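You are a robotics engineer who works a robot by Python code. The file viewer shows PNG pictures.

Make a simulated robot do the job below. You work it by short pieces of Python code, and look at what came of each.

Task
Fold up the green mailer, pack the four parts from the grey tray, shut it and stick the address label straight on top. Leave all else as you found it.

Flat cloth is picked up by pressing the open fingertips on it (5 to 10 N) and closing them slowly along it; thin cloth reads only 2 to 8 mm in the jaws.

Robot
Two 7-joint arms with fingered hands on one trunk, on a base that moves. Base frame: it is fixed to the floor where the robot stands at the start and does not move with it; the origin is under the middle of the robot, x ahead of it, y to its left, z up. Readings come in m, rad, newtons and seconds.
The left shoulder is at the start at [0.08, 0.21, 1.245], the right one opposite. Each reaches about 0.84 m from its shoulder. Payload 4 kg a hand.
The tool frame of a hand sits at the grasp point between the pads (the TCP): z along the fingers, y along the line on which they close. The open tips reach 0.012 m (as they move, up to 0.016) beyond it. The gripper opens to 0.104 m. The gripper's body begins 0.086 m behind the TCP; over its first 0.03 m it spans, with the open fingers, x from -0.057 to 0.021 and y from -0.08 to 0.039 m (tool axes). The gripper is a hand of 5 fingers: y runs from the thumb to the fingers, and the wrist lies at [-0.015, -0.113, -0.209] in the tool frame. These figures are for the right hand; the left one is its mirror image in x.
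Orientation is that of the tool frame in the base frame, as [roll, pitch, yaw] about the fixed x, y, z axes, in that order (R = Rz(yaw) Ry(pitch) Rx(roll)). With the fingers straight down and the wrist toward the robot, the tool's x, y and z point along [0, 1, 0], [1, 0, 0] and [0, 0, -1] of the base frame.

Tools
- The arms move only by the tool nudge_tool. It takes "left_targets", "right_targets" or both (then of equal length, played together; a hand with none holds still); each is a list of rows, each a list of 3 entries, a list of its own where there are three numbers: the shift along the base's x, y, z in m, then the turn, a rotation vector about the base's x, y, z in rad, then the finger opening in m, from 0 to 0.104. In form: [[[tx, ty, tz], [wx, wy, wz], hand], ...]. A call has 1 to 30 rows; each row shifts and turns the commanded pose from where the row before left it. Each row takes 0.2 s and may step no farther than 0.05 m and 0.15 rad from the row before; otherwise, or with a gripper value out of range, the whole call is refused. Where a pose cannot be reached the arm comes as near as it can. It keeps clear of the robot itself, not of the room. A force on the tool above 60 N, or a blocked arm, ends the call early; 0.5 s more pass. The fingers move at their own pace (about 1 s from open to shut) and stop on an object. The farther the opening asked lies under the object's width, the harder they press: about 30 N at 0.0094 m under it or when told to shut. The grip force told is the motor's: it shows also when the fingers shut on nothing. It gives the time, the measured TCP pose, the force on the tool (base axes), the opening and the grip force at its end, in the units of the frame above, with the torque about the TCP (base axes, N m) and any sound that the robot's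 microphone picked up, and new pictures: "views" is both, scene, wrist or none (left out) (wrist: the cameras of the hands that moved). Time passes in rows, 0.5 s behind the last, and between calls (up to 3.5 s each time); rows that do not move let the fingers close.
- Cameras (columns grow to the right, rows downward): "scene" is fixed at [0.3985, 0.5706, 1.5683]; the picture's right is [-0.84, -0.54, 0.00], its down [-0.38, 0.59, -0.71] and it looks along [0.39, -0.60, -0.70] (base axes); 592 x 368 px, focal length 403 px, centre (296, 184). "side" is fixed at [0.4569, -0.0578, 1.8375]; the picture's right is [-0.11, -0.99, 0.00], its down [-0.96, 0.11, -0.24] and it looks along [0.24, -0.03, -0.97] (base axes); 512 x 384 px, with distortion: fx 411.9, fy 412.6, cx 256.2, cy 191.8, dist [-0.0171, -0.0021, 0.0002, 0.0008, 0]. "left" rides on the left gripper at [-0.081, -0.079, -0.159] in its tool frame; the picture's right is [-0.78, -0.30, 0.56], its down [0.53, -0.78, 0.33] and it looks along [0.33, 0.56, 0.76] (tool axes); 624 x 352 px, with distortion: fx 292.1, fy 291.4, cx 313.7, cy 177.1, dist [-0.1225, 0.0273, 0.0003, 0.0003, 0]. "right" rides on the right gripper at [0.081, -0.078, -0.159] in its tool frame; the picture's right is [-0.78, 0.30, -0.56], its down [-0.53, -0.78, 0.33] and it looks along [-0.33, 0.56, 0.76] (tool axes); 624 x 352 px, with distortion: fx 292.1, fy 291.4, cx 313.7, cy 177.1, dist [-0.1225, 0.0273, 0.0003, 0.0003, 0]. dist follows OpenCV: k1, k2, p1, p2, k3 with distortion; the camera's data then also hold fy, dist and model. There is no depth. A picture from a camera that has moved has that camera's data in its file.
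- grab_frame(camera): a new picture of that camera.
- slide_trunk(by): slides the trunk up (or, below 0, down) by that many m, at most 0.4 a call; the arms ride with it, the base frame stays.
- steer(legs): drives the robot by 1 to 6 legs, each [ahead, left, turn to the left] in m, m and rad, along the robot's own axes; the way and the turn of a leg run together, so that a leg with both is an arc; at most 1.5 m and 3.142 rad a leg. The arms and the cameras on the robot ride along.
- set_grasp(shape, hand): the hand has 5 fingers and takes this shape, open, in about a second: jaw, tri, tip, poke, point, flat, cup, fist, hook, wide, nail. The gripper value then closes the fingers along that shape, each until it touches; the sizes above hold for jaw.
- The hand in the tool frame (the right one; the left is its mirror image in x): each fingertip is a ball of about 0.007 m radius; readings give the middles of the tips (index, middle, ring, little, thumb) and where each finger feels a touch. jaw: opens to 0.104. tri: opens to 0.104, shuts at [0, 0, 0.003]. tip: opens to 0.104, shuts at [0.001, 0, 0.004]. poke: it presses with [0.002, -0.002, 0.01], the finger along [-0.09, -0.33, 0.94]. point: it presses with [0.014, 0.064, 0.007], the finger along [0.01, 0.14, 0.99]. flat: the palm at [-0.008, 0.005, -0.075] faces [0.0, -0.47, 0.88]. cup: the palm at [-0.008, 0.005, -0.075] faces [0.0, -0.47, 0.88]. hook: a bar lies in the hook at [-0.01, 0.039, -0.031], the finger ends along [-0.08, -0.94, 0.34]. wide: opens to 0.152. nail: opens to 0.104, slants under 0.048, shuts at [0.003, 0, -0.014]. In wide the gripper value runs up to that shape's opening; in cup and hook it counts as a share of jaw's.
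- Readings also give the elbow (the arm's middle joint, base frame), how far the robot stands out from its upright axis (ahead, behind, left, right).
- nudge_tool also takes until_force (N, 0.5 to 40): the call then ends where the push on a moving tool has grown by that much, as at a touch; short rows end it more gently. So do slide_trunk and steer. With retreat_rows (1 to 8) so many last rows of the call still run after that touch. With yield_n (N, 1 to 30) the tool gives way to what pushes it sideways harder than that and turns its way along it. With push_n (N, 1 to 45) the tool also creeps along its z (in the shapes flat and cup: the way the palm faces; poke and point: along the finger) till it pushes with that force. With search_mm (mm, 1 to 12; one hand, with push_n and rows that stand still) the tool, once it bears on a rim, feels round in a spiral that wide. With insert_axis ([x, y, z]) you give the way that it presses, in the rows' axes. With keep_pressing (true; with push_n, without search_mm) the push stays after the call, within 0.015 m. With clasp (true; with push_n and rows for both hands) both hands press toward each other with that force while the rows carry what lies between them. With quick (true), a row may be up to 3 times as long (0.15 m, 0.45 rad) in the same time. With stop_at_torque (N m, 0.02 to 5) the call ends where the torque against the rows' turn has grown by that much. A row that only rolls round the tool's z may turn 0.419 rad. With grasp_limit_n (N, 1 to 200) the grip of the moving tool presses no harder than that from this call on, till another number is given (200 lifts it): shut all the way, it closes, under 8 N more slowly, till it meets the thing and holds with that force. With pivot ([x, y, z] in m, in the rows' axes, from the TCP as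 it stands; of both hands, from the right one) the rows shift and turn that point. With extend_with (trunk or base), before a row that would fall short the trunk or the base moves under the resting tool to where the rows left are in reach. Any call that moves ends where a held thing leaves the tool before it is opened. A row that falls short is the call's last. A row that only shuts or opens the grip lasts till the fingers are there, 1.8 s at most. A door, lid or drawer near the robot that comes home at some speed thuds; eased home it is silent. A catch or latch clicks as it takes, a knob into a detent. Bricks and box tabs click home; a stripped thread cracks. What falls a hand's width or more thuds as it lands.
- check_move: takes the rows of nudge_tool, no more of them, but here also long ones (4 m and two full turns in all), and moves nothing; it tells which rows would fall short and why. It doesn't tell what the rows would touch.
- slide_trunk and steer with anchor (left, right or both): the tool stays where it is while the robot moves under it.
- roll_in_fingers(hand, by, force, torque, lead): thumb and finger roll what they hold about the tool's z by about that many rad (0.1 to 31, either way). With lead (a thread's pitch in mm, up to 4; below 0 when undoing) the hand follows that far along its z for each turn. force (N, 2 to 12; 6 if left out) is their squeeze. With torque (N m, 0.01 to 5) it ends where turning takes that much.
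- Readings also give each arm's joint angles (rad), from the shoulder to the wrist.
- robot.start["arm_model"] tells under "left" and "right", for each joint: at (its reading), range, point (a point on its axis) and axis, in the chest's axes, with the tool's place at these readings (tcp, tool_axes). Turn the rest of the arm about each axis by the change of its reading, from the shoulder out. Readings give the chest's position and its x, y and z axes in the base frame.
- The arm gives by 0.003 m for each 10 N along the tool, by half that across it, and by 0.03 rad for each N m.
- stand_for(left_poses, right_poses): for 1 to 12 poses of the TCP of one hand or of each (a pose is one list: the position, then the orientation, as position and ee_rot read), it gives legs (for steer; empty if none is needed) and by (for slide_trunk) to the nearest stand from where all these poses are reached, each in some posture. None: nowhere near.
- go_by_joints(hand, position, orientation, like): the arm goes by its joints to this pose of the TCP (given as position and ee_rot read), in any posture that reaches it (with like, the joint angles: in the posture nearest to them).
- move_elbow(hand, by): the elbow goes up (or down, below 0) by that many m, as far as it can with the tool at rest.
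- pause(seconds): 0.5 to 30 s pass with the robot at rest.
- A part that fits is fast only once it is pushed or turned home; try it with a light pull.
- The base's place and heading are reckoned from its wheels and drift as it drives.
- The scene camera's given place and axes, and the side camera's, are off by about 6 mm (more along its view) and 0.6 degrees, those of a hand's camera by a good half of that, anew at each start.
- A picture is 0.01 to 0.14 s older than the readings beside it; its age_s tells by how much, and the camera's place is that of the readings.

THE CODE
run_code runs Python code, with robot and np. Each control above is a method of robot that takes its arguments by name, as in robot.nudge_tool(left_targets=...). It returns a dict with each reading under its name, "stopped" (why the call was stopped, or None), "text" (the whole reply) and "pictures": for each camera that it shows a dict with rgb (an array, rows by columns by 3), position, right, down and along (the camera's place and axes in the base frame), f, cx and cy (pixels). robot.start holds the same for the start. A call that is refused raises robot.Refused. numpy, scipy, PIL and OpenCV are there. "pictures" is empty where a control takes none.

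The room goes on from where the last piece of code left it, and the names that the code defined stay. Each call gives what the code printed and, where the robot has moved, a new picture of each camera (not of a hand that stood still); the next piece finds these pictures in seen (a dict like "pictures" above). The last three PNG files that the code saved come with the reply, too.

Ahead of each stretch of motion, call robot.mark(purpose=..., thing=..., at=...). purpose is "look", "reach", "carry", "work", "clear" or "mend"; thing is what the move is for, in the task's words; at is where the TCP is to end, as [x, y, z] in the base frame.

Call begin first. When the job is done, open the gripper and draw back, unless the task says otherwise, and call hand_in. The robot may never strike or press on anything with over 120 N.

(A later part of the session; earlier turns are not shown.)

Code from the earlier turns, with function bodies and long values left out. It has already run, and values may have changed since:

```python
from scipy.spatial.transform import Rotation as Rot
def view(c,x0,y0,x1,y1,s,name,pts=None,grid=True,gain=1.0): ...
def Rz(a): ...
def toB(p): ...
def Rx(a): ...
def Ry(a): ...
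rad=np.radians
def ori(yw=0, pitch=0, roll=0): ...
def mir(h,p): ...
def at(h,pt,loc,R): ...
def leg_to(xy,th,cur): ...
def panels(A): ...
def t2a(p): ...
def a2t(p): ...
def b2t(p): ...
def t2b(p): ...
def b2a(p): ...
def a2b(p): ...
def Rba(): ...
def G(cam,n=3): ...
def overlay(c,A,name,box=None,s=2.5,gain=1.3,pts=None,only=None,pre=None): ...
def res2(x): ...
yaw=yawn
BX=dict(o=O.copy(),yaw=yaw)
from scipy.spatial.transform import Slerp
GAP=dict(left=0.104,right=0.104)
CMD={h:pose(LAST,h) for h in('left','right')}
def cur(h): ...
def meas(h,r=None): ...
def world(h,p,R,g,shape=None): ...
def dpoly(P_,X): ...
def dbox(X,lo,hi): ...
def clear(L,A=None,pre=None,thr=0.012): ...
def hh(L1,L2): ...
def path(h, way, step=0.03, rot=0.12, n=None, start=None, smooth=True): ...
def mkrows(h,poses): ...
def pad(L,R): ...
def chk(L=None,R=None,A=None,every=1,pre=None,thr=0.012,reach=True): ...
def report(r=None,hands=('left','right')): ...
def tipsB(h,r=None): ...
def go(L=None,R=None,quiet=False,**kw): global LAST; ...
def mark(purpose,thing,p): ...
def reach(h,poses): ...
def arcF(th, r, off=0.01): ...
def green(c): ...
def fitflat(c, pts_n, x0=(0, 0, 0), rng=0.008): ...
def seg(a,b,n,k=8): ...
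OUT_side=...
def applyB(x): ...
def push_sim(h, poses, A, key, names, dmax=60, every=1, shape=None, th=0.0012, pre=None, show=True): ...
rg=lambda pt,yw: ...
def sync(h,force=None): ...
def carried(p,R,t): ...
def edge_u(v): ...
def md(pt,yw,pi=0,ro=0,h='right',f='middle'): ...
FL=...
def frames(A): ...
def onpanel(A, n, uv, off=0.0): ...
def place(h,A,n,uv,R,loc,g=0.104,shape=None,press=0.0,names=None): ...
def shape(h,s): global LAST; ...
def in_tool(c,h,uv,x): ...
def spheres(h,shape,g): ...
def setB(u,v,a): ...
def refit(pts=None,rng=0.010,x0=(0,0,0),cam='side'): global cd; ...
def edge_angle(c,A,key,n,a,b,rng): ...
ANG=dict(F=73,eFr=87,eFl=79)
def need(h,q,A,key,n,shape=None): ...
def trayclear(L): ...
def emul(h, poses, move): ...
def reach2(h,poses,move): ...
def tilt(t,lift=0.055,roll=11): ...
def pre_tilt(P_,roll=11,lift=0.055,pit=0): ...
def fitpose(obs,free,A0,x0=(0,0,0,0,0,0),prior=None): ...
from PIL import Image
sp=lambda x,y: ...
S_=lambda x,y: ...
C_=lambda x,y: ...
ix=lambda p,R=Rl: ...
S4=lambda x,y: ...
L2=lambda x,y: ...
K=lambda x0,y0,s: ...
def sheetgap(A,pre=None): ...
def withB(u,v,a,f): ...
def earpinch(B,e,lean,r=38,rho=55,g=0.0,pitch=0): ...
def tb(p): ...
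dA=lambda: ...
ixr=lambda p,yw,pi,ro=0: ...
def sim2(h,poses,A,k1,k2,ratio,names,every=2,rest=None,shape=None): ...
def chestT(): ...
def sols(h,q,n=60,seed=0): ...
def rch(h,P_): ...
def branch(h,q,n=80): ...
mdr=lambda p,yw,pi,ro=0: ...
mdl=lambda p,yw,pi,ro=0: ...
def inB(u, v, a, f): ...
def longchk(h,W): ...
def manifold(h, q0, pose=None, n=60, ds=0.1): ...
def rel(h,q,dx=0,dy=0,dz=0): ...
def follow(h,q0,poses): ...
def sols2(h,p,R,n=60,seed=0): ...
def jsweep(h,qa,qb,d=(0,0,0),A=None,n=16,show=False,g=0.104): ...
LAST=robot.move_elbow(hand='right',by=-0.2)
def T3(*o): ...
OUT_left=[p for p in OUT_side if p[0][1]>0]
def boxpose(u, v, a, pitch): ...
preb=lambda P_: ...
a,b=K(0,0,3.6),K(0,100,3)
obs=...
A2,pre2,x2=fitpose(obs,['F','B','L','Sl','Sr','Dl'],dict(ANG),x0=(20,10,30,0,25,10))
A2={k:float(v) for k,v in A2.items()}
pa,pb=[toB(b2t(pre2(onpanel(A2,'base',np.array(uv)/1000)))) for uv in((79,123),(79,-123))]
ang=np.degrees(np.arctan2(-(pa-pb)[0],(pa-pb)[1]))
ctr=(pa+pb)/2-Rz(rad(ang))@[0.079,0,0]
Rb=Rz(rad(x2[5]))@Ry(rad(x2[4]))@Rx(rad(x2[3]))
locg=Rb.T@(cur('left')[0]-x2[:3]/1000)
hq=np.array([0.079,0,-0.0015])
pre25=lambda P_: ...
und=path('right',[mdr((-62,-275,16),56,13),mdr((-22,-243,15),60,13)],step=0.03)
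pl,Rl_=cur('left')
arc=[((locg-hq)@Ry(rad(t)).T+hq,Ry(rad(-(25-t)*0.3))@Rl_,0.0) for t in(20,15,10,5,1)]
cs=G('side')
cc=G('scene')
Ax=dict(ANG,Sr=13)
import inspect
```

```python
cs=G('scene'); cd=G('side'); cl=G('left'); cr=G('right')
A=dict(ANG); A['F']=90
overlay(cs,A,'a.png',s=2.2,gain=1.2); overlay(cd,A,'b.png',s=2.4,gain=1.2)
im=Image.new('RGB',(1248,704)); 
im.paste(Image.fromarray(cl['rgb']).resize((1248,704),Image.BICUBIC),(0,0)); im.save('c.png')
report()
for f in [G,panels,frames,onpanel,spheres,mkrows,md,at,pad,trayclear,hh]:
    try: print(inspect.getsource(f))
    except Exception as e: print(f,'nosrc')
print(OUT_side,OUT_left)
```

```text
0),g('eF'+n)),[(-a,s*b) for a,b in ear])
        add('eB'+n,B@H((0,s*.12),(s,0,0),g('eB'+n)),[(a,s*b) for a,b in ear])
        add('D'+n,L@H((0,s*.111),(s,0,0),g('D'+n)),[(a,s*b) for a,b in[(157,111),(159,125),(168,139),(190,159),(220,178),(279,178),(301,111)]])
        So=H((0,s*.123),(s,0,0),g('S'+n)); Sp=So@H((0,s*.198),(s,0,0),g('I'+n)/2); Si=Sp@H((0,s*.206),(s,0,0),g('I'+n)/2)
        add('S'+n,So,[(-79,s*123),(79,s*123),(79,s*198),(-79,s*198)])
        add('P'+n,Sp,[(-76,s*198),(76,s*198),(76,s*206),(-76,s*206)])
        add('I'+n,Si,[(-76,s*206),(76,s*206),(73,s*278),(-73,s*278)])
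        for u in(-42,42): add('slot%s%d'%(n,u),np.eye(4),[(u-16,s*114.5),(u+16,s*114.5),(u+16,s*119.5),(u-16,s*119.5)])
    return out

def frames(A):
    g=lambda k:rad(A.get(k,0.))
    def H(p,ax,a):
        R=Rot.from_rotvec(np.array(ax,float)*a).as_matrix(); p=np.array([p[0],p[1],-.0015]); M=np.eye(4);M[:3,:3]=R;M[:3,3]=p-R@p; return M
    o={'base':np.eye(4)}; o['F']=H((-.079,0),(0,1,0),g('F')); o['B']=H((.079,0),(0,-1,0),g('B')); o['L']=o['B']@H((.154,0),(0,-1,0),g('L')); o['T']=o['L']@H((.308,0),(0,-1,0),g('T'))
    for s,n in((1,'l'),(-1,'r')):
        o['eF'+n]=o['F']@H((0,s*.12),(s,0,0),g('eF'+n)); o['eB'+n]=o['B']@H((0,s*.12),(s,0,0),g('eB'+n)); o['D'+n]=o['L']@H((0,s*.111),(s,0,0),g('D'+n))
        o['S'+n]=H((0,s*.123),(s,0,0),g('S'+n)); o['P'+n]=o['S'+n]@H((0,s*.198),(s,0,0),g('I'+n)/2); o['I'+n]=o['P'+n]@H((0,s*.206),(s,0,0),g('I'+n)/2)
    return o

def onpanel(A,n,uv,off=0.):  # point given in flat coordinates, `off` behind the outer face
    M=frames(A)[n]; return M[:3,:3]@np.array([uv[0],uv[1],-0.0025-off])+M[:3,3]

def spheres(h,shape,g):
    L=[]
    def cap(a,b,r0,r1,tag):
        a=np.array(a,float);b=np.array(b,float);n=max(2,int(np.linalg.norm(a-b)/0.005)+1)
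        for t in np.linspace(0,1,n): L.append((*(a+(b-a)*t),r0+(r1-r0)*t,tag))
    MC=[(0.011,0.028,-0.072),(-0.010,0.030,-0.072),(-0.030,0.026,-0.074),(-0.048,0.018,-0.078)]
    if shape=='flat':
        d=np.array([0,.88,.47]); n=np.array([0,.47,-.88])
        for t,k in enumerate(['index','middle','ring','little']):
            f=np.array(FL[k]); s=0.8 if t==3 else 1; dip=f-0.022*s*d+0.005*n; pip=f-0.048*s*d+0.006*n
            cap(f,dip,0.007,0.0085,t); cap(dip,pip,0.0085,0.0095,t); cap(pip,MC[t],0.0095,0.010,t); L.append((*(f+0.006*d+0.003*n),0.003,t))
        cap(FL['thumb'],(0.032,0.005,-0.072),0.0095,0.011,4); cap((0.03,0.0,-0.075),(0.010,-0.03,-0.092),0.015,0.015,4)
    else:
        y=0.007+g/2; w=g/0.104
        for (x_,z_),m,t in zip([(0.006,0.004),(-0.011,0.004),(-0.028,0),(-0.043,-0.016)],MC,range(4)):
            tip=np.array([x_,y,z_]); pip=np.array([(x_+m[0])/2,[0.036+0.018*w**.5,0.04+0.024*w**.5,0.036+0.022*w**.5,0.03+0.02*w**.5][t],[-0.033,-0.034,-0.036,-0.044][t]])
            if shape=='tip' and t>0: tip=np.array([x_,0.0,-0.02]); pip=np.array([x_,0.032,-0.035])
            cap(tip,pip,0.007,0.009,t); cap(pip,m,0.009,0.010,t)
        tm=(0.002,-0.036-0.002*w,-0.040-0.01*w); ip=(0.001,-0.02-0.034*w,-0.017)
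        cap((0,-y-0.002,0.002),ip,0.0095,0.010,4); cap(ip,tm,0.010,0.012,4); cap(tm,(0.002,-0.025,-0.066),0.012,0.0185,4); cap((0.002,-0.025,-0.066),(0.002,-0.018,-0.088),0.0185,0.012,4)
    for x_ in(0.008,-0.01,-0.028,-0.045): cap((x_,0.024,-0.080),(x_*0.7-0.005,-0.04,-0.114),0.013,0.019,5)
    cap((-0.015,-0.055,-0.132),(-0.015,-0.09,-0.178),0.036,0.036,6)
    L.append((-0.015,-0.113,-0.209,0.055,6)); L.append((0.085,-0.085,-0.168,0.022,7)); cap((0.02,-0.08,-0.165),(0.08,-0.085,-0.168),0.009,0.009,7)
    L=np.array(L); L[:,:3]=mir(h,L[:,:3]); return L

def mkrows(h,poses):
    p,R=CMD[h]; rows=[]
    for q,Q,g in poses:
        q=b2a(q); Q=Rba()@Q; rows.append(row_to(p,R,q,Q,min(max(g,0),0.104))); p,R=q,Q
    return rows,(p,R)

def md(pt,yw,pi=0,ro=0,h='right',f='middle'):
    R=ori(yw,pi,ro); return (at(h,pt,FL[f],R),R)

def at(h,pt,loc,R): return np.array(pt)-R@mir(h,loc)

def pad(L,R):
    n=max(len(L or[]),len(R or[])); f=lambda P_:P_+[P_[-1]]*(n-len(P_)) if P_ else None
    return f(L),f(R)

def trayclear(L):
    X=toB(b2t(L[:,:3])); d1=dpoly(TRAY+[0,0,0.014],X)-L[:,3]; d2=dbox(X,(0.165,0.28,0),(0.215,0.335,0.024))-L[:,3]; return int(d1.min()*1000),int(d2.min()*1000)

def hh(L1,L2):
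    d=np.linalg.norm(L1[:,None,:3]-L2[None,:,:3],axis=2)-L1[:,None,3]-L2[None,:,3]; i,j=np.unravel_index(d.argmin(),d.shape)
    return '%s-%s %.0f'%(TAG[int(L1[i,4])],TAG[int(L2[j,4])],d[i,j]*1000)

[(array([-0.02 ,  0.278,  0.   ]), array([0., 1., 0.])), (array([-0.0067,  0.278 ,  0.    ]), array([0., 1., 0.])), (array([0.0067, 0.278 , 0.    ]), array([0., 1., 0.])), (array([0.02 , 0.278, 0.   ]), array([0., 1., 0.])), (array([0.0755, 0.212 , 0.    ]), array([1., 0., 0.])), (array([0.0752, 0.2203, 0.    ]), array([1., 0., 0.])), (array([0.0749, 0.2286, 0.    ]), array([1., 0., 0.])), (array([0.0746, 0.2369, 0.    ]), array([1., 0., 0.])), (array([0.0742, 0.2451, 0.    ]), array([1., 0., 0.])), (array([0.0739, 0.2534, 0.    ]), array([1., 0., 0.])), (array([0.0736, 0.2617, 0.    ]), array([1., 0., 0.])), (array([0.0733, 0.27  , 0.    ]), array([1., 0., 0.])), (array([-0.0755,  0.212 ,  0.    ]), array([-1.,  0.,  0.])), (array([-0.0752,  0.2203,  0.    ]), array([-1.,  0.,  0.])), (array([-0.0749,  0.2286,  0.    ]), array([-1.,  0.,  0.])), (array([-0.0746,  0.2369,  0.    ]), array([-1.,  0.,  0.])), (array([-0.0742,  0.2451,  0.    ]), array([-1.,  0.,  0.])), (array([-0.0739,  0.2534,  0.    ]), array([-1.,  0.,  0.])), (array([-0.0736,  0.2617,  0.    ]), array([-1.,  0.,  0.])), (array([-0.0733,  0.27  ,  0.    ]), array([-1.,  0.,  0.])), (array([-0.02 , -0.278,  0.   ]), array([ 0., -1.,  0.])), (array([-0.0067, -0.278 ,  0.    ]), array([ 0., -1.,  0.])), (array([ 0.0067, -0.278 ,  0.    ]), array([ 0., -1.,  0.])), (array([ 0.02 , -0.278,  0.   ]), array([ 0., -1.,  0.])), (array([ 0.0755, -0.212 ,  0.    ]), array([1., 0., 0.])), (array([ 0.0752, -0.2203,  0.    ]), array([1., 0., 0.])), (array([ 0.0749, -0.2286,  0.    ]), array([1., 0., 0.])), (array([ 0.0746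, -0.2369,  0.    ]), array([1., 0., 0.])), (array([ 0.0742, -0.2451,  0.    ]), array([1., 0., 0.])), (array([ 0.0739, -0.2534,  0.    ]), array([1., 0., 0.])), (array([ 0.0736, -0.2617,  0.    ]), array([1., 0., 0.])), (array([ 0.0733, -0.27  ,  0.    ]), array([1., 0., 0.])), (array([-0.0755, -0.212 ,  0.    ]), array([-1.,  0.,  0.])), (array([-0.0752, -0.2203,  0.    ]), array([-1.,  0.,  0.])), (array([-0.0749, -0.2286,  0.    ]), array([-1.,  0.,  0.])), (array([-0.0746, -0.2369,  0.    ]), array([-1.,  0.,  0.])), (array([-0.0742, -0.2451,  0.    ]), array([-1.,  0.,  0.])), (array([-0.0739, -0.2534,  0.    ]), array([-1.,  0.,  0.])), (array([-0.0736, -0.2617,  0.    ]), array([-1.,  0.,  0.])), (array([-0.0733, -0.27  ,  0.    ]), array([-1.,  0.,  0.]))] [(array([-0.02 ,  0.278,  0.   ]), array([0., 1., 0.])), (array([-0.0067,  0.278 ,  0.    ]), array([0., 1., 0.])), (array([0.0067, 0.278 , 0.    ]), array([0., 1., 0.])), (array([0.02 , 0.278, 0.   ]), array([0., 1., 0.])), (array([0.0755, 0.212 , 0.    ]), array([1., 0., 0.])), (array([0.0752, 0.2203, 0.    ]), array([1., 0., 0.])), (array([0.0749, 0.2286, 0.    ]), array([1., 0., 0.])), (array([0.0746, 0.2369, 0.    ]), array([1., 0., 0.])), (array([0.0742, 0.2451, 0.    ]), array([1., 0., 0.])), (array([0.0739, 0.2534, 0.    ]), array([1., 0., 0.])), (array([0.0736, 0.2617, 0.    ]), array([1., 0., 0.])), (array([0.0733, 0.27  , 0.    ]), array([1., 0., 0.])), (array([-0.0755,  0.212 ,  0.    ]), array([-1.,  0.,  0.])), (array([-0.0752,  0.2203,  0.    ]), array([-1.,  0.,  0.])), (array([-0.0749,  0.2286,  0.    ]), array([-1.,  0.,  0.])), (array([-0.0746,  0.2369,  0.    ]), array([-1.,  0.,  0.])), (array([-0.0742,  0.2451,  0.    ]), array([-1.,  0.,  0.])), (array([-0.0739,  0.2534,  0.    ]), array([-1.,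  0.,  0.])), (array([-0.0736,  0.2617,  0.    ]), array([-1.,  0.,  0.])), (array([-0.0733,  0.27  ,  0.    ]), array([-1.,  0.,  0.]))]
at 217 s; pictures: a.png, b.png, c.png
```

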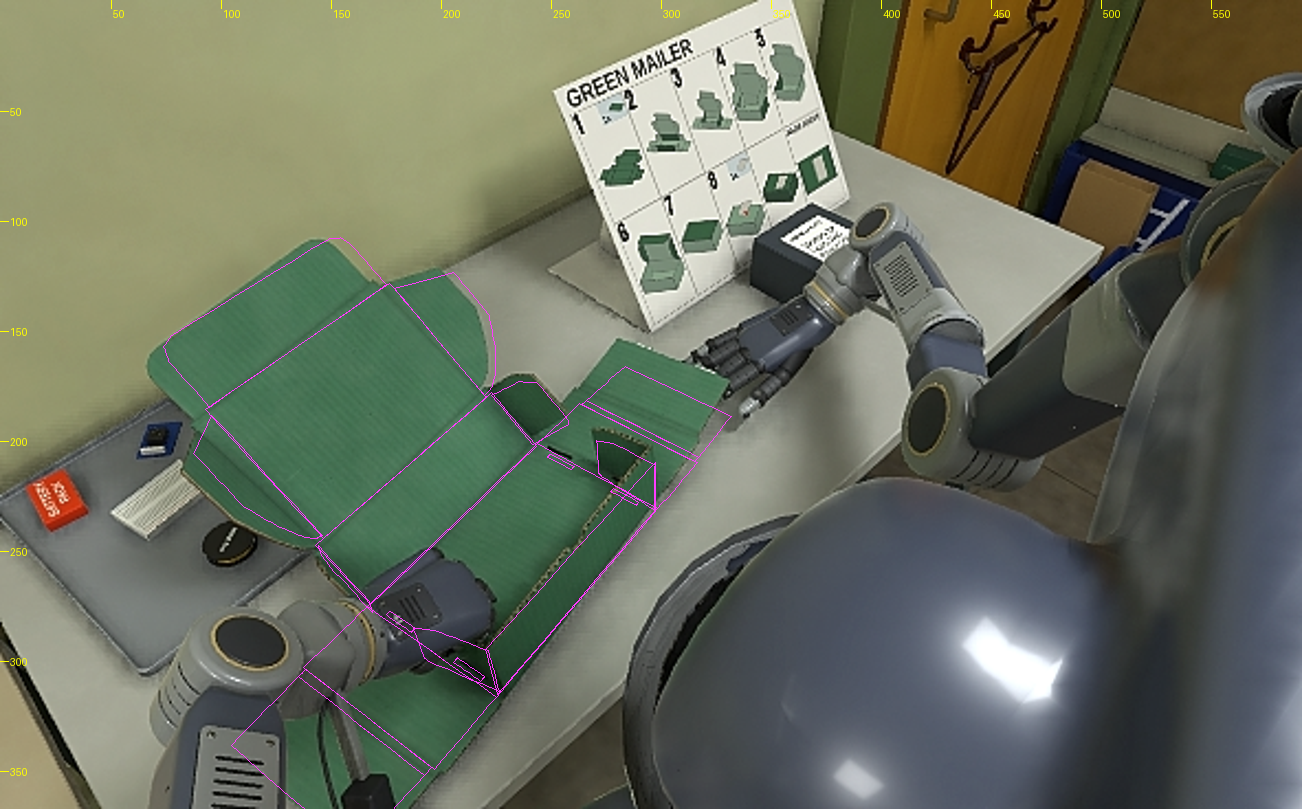

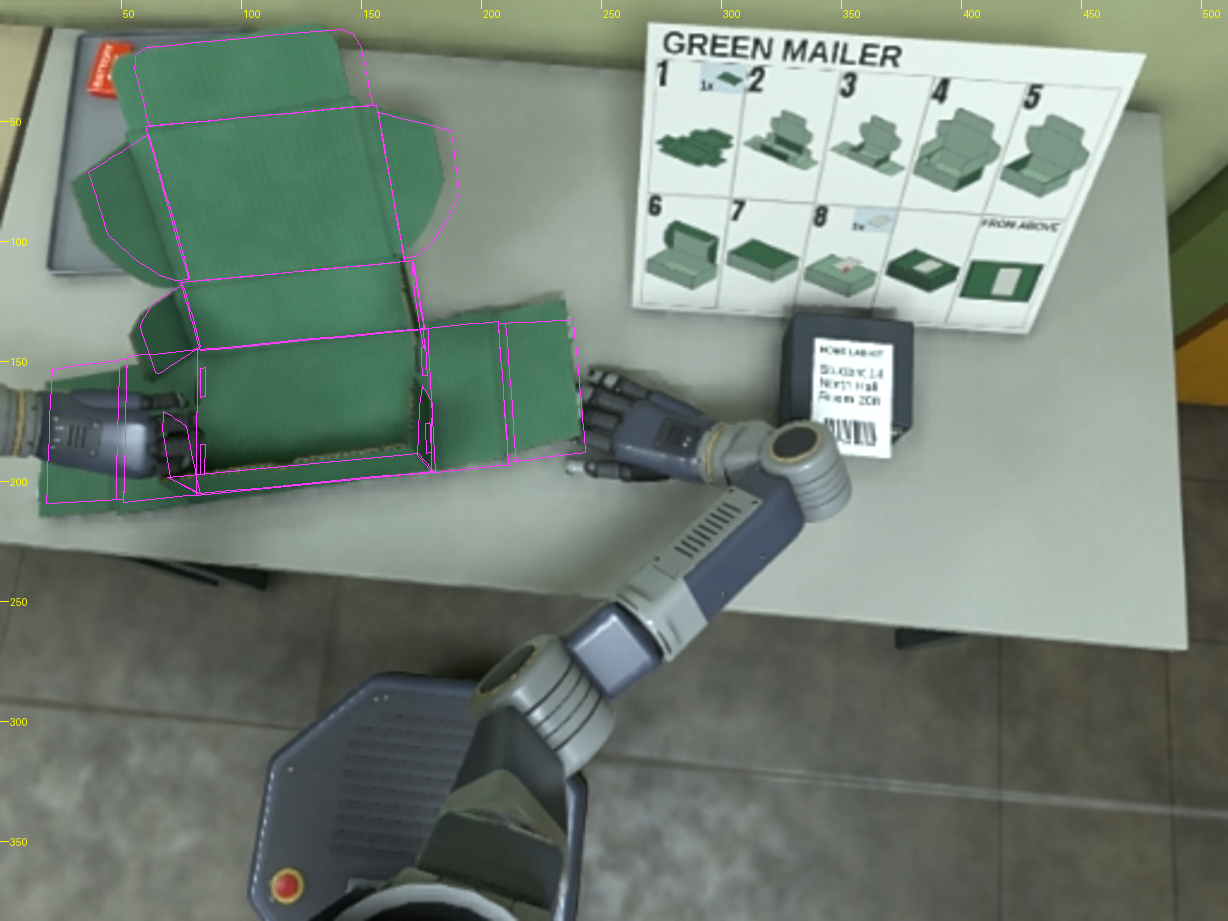

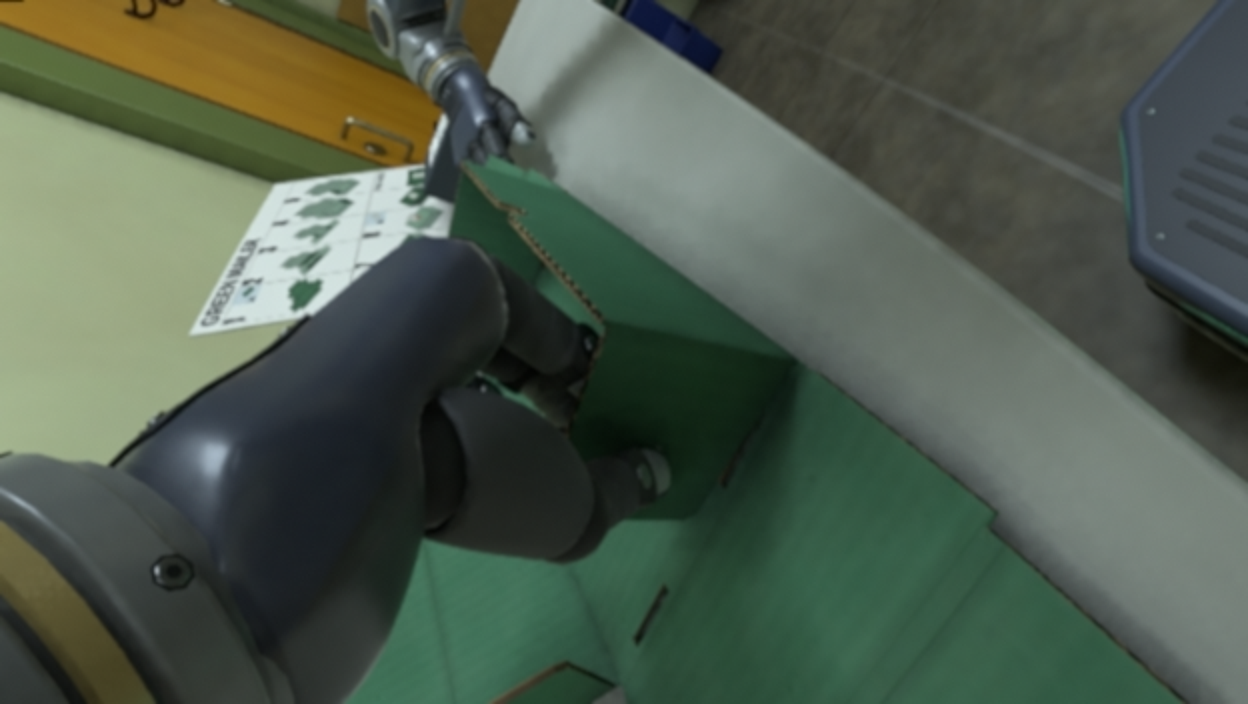

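```python
report()
for h in('left','right'):
    p,R=cur(h); print(h,np.round(p*1000,1),np.round(R,2).tolist()); print(np.round(tipsB(h)*1000,0).tolist()); print([k for k in LAST if k.startswith(h)])
print(LAST['left_joint_angles'] if 'left_joint_angles' in LAST else '')
overlay(cs,A,'a.png',box=(180,130,400,350),s=5,gain=1.3); overlay(cd,A,'b.png',box=(0,100,280,230),s=5,gain=1.3)
overlay(cr,None,'c.png',s=2,gain=1.3)
print(FL)
```

```text
t 217.4 stopped None {'left_touch': [[-0.0081, 0.0036, 0.0038], [0.0094, -0.0014, 0.0025], [0.0255, -0.0039, -0.0019], None, [0.001, -0.0016, 0.0023]], 'right_touch': [[0.0119, 0.0637, -0.0655], None, None, None, None]}
  left p [-40.1 116.6  47.5] err [ 0.9 -1.9 -1.3] 0.4deg F [ 1.  -0.3  2.5] gap 0.0003 grip 29.7 elbow z 0.28
  right p [ -80.8 -323.7  -29.6] err [-0.2 -0.8 -2.4] 0.2deg F [-0.3 -0.3 -0.1] gap 0.0957 grip 0.1 elbow z 0.17
left [-41.  118.5  48.7] [[0.89, -0.36, 0.28], [-0.29, -0.91, -0.29], [0.36, 0.17, -0.92]]
[[-47.0, 111.0, 41.0], [-31.0, 109.0, 49.0], [-16.0, 110.0, 58.0], [-7.0, 106.0, 73.0], [-38.0, 122.0, 44.0]]
['left_position', 'left_ee_rot', 'left_contact_force', 'left_torque', 'left_finger_gap', 'left_finger_force', 'left_shape', 'left_fingertips', 'left_touch', 'left_joint angles', 'left_elbow', "left joints allow a turn about the tool's z of"]
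right [ -80.5 -323.   -27.2] [[-0.87, 0.49, 0.11], [0.5, 0.84, 0.19], [0.0, 0.22, -0.97]]
[[-47.0, -242.0, 14.0], [-23.0, -244.0, 9.0], [-8.0, -263.0, 15.0], [-1.0, -295.0, 22.0], [-94.0, -265.0, 29.0]]
['right_position', 'right_ee_rot', 'right_contact_force', 'right_torque', 'right_finger_gap', 'right_finger_force', 'right_shape', 'right_fingertips', 'right_touch', 'right_joint angles', 'right_elbow']

{'index': [0.012, 0.095, -0.023], 'middle': [-0.0107, 0.1055, -0.019], 'ring': [-0.033, 0.0975, -0.0237], 'little': [-0.0552, 0.0759, -0.0365], 'thumb': [0.047, 0.054, -0.046]}
at 217 s; pictures: a.png, b.png, c.png
```

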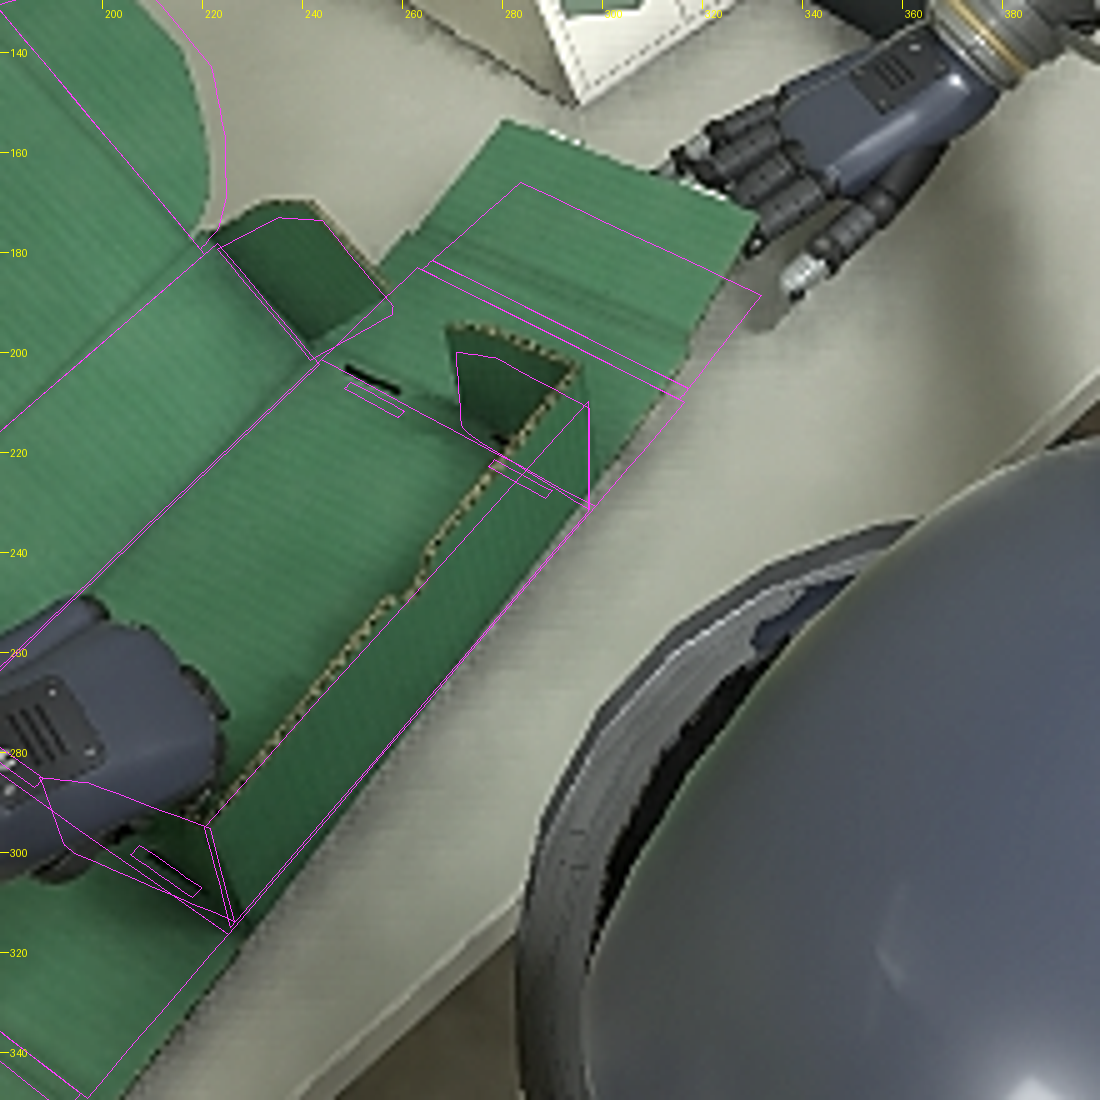

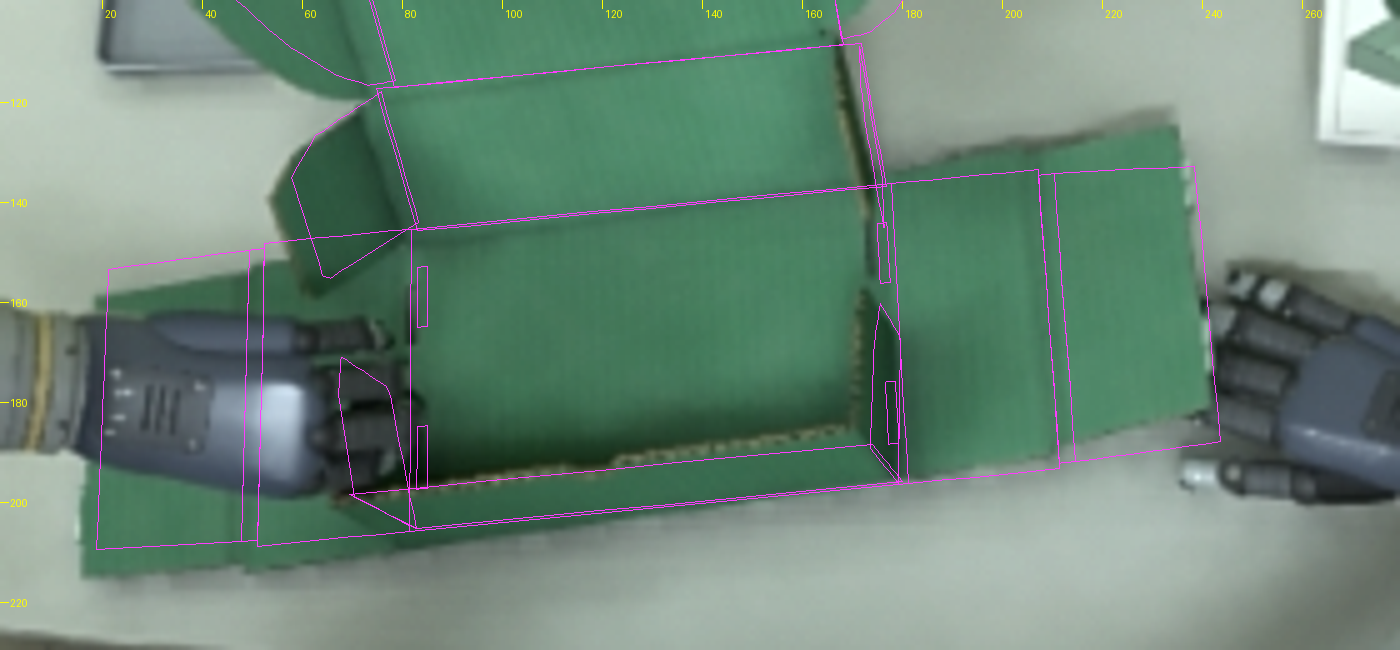

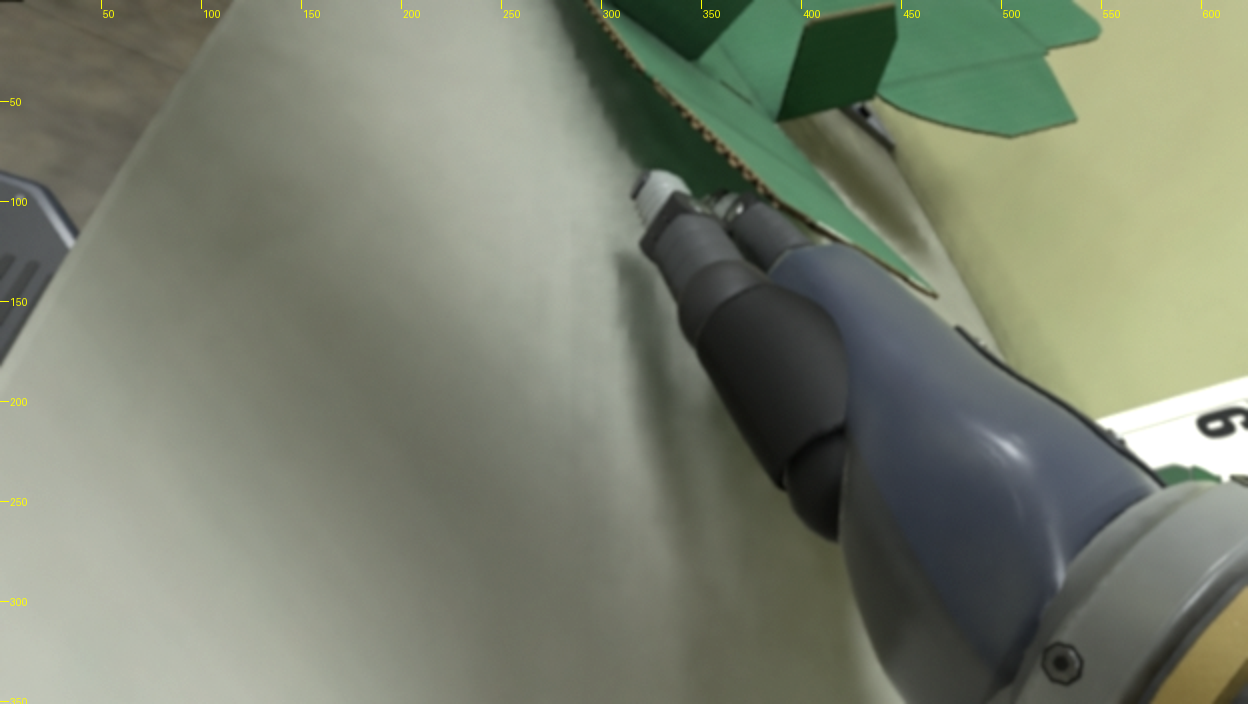

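```python
ks=K(180,130,5); kd=K(0,100,5)
obs=[(cs,'Ir',(73,-278),ks(505,120)),(cs,'Ir',(-73,-278),ks(757,213)),(cs,'F',(-154,-120),ks(581,365)),(cs,'base',(42,-117),ks(372,381)),(cs,'base',(-79,123),ks(245,932)),
(cd,'Ir',(73,-278),kd(1176,125)),(cd,'Ir',(-73,-278),kd(1208,403)),(cd,'Il',(73,278),kd(95,297)),(cd,'Il',(-73,278),kd(82,577)),(cd,'F',(-154,-120),kd(853,427)),(cd,'F',(-154,120),kd(333,500)),(cd,'Sl',(-79,198),kd(245,572))]
A1,pre,x=fitpose(obs,['F','Sr','Sl'],A,prior=(30,30,3,5,2,8))
overlay(cs,A1,'a.png',box=(40,100,400,368),s=3.5,gain=1.3,pre=pre); overlay(cd,A1,'b.png',box=(0,0,280,230),s=4.5,gain=1.3,pre=pre);overlay(cl,A1,'c.png',s=2,gain=1.3,pre=pre)
```

```text
pose [-6.8  1.7 13.7 -2.8  3.3  1.8] {'F': np.float64(91.0), 'Sr': np.float64(9.1), 'Sl': np.float64(3.4)} rms 0.9
at 217 s; pictures: a.png, b.png, c.png
```

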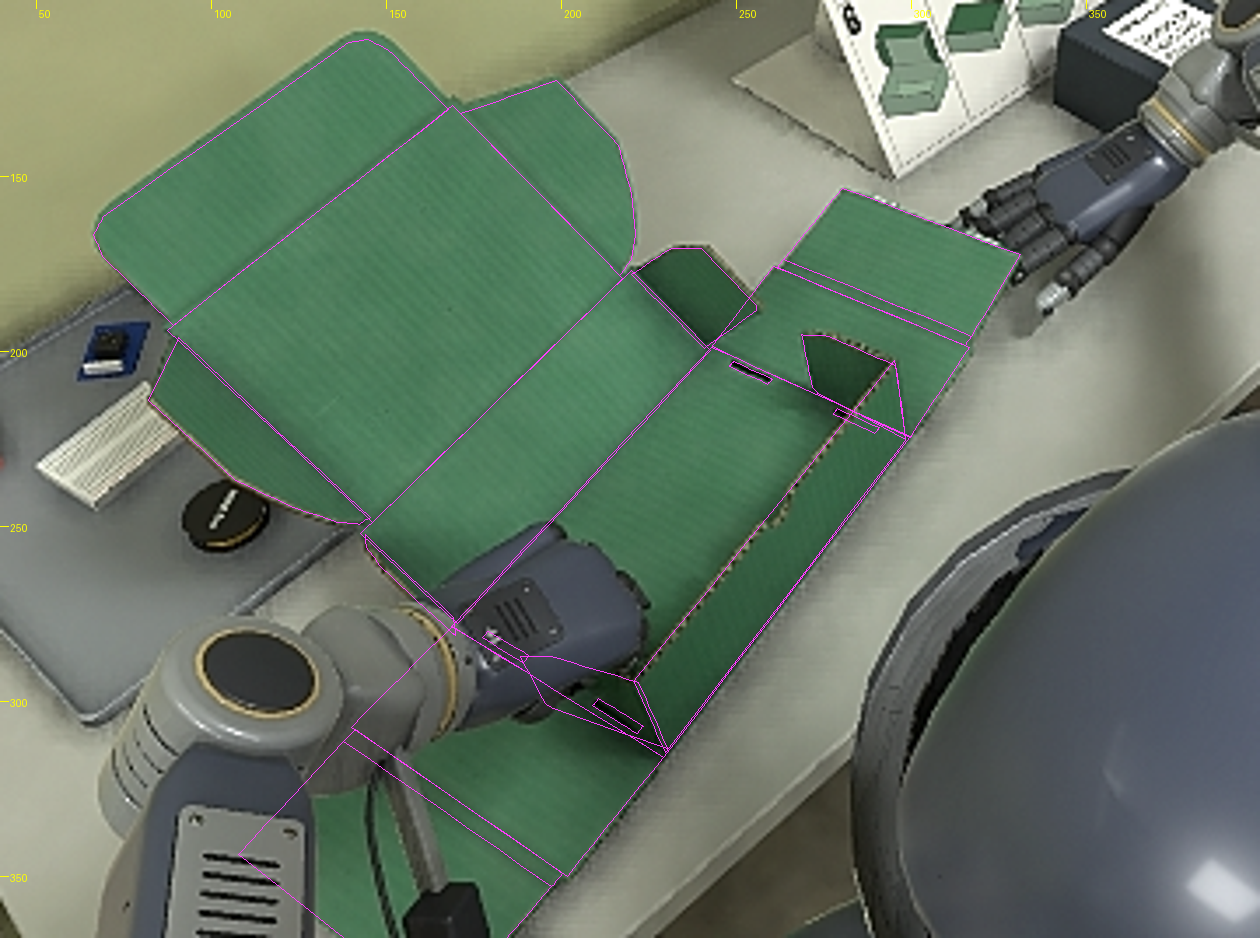

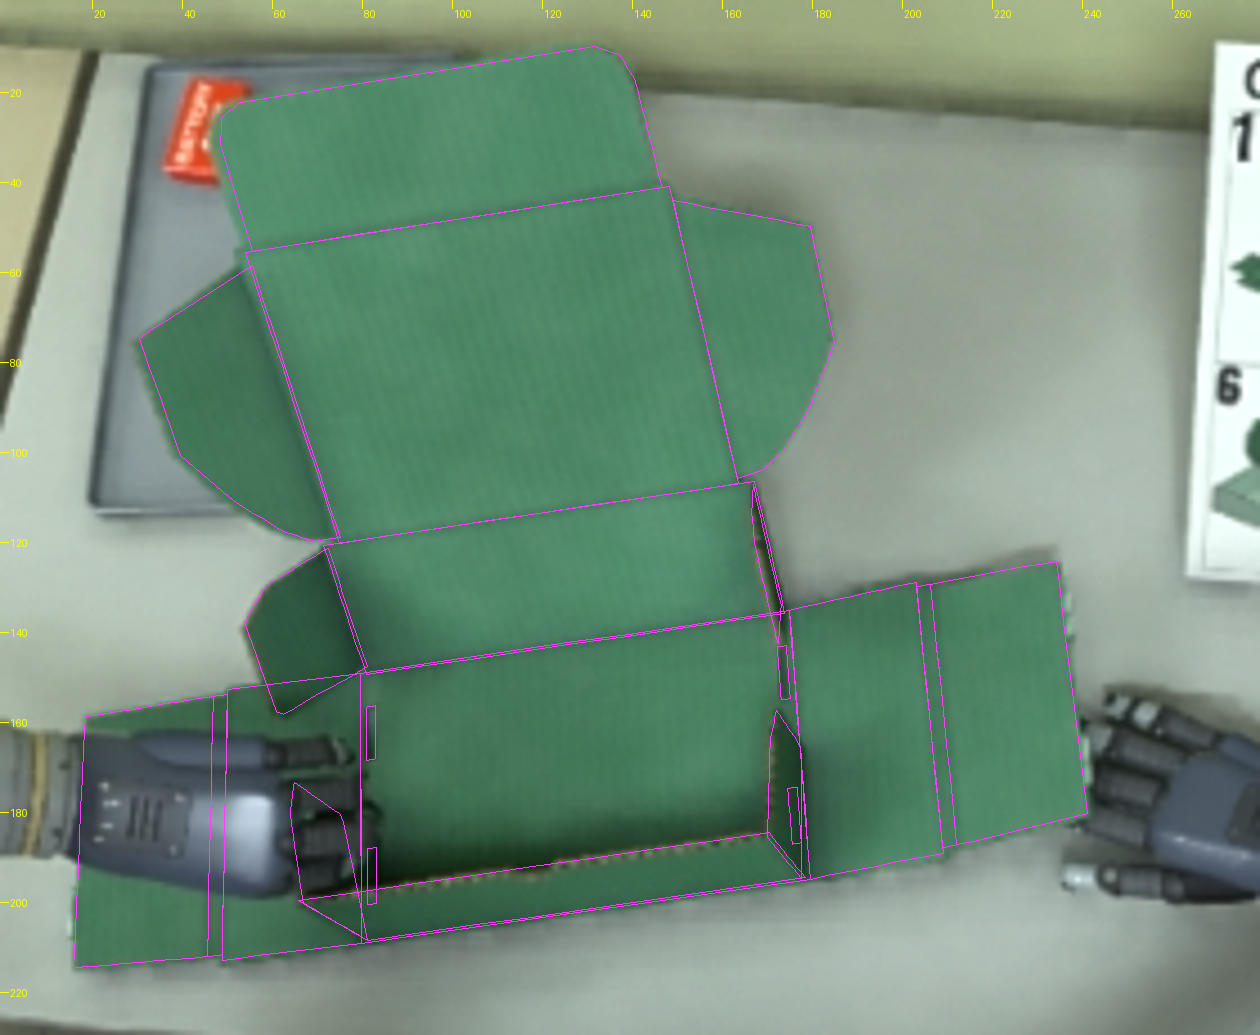

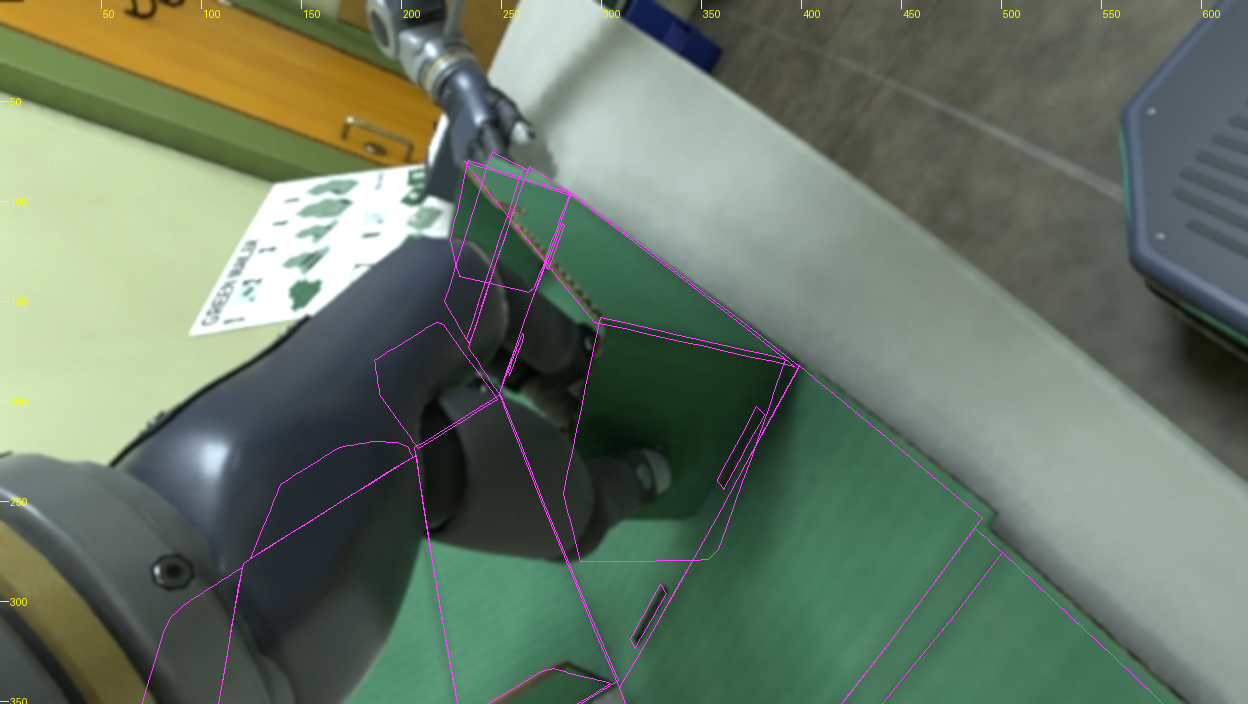

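```python
Rp=Rz(rad(x[5]))@Ry(rad(x[4]))@Rx(rad(x[3]))
p,R=cur('left'); pm,_=meas('left')
loc=Rp.T@(pm-x[:3]/1000); print('pinch in blank',np.round(loc*1000,1))
dR=Rz(rad(x[5]))@Rp.T
R1=dR@R
P=[(p+[0,0,-0.005],Slerp([0,1],Rot.from_matrix([R,R1]))(0.5).as_matrix(),0.0),(p+[0,0,-0.010],R1,0.0)]+[(p+[0.0005*i,0,-0.010-0.003*i],R1,0.0) for i in range(1,5)]
print(GAP,rch('left',P))
mark('work','green mailer: hold its floor down by the ear',P[-2][0])
c0=CMD['left']
go(L=P,until_force=16)
print(np.round(tipsB('left')*1000,0).tolist(), np.round(cur('left')[0]*1000,1))
```

```text
pinch in blank [-31.6 114.2  37.7]
{'left': 0.0, 'right': 0.104} every row is in reach
t 218.9 stopped stopped in row 5 (left hand): the force on the tool changed by as much as was asked; the commanded pose now lies on the row's line, as far along as the tool got {'left_touch': [[-0.0084, 0.003, 0.0033], [0.0098, 0.0002, 0.0015], [0.0262, -0.0034, -0.0003], None, [-0.0002, -0.0011, 0.0031]], 'right_touch': [[0.0138, 0.0683, -0.0636], None, None, None, None]}
  left p [-41.  117.5  40.6] err [-0.2  0.3  1.3] 0.0deg F [-0.   0.8  4.8] gap 0.0003 grip 30.0 elbow z 0.28
  right p [ -80.8 -323.9  -30.1] err [-0.2 -1.  -2.9] 0.2deg F [-0.7 -0.2  0.3] gap 0.0957 grip 0.0 elbow z 0.17
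[[-48.0, 112.0, 34.0], [-34.0, 110.0, 43.0], [-18.0, 107.0, 51.0], [-9.0, 106.0, 68.0], [-39.0, 123.0, 38.0]] [-40.8 117.2  39.2]
at 219 s; pictures: scene, left, side
```

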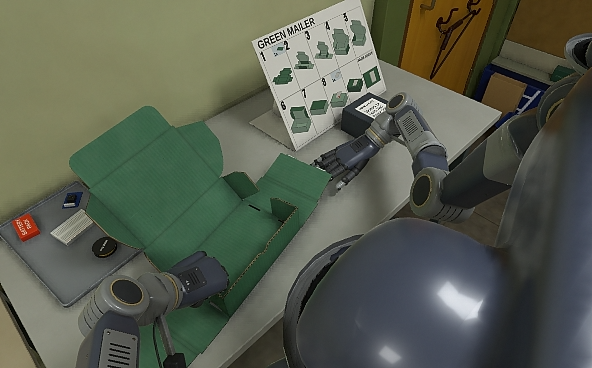

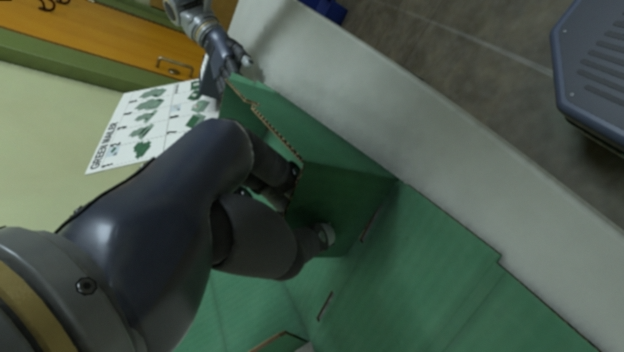

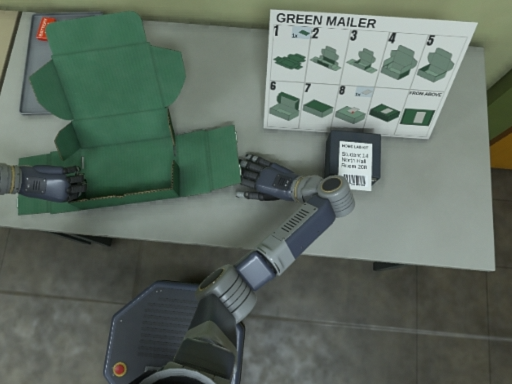

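```python
def shiftB(du,dv,da):
    BX['o']=b2t(np.array([du,dv,0])/1000).reshape(3); BX['yaw']+=rad(da); print('box',np.round(toB(BX['o'])*1000,1),round(np.degrees(BX['yaw']-yaw),1))
shiftB(-5.8,4.4,1.8)
A=dict(ANG); A.update(F=92,eFl=92,Sr=15)
cs=G('scene'); cd=G('side'); cl=G('left')
overlay(cs,A,'a.png',box=(40,100,400,368),s=3.5,gain=1.3); overlay(cd,A,'b.png',box=(0,0,280,230),s=4.5,gain=1.3);overlay(cl,A,'c.png',s=2,gain=1.3)
```

```text
box [ 18.4 122.8  -1. ] 12.6
at 219 s; pictures: a.png, b.png, c.png
```

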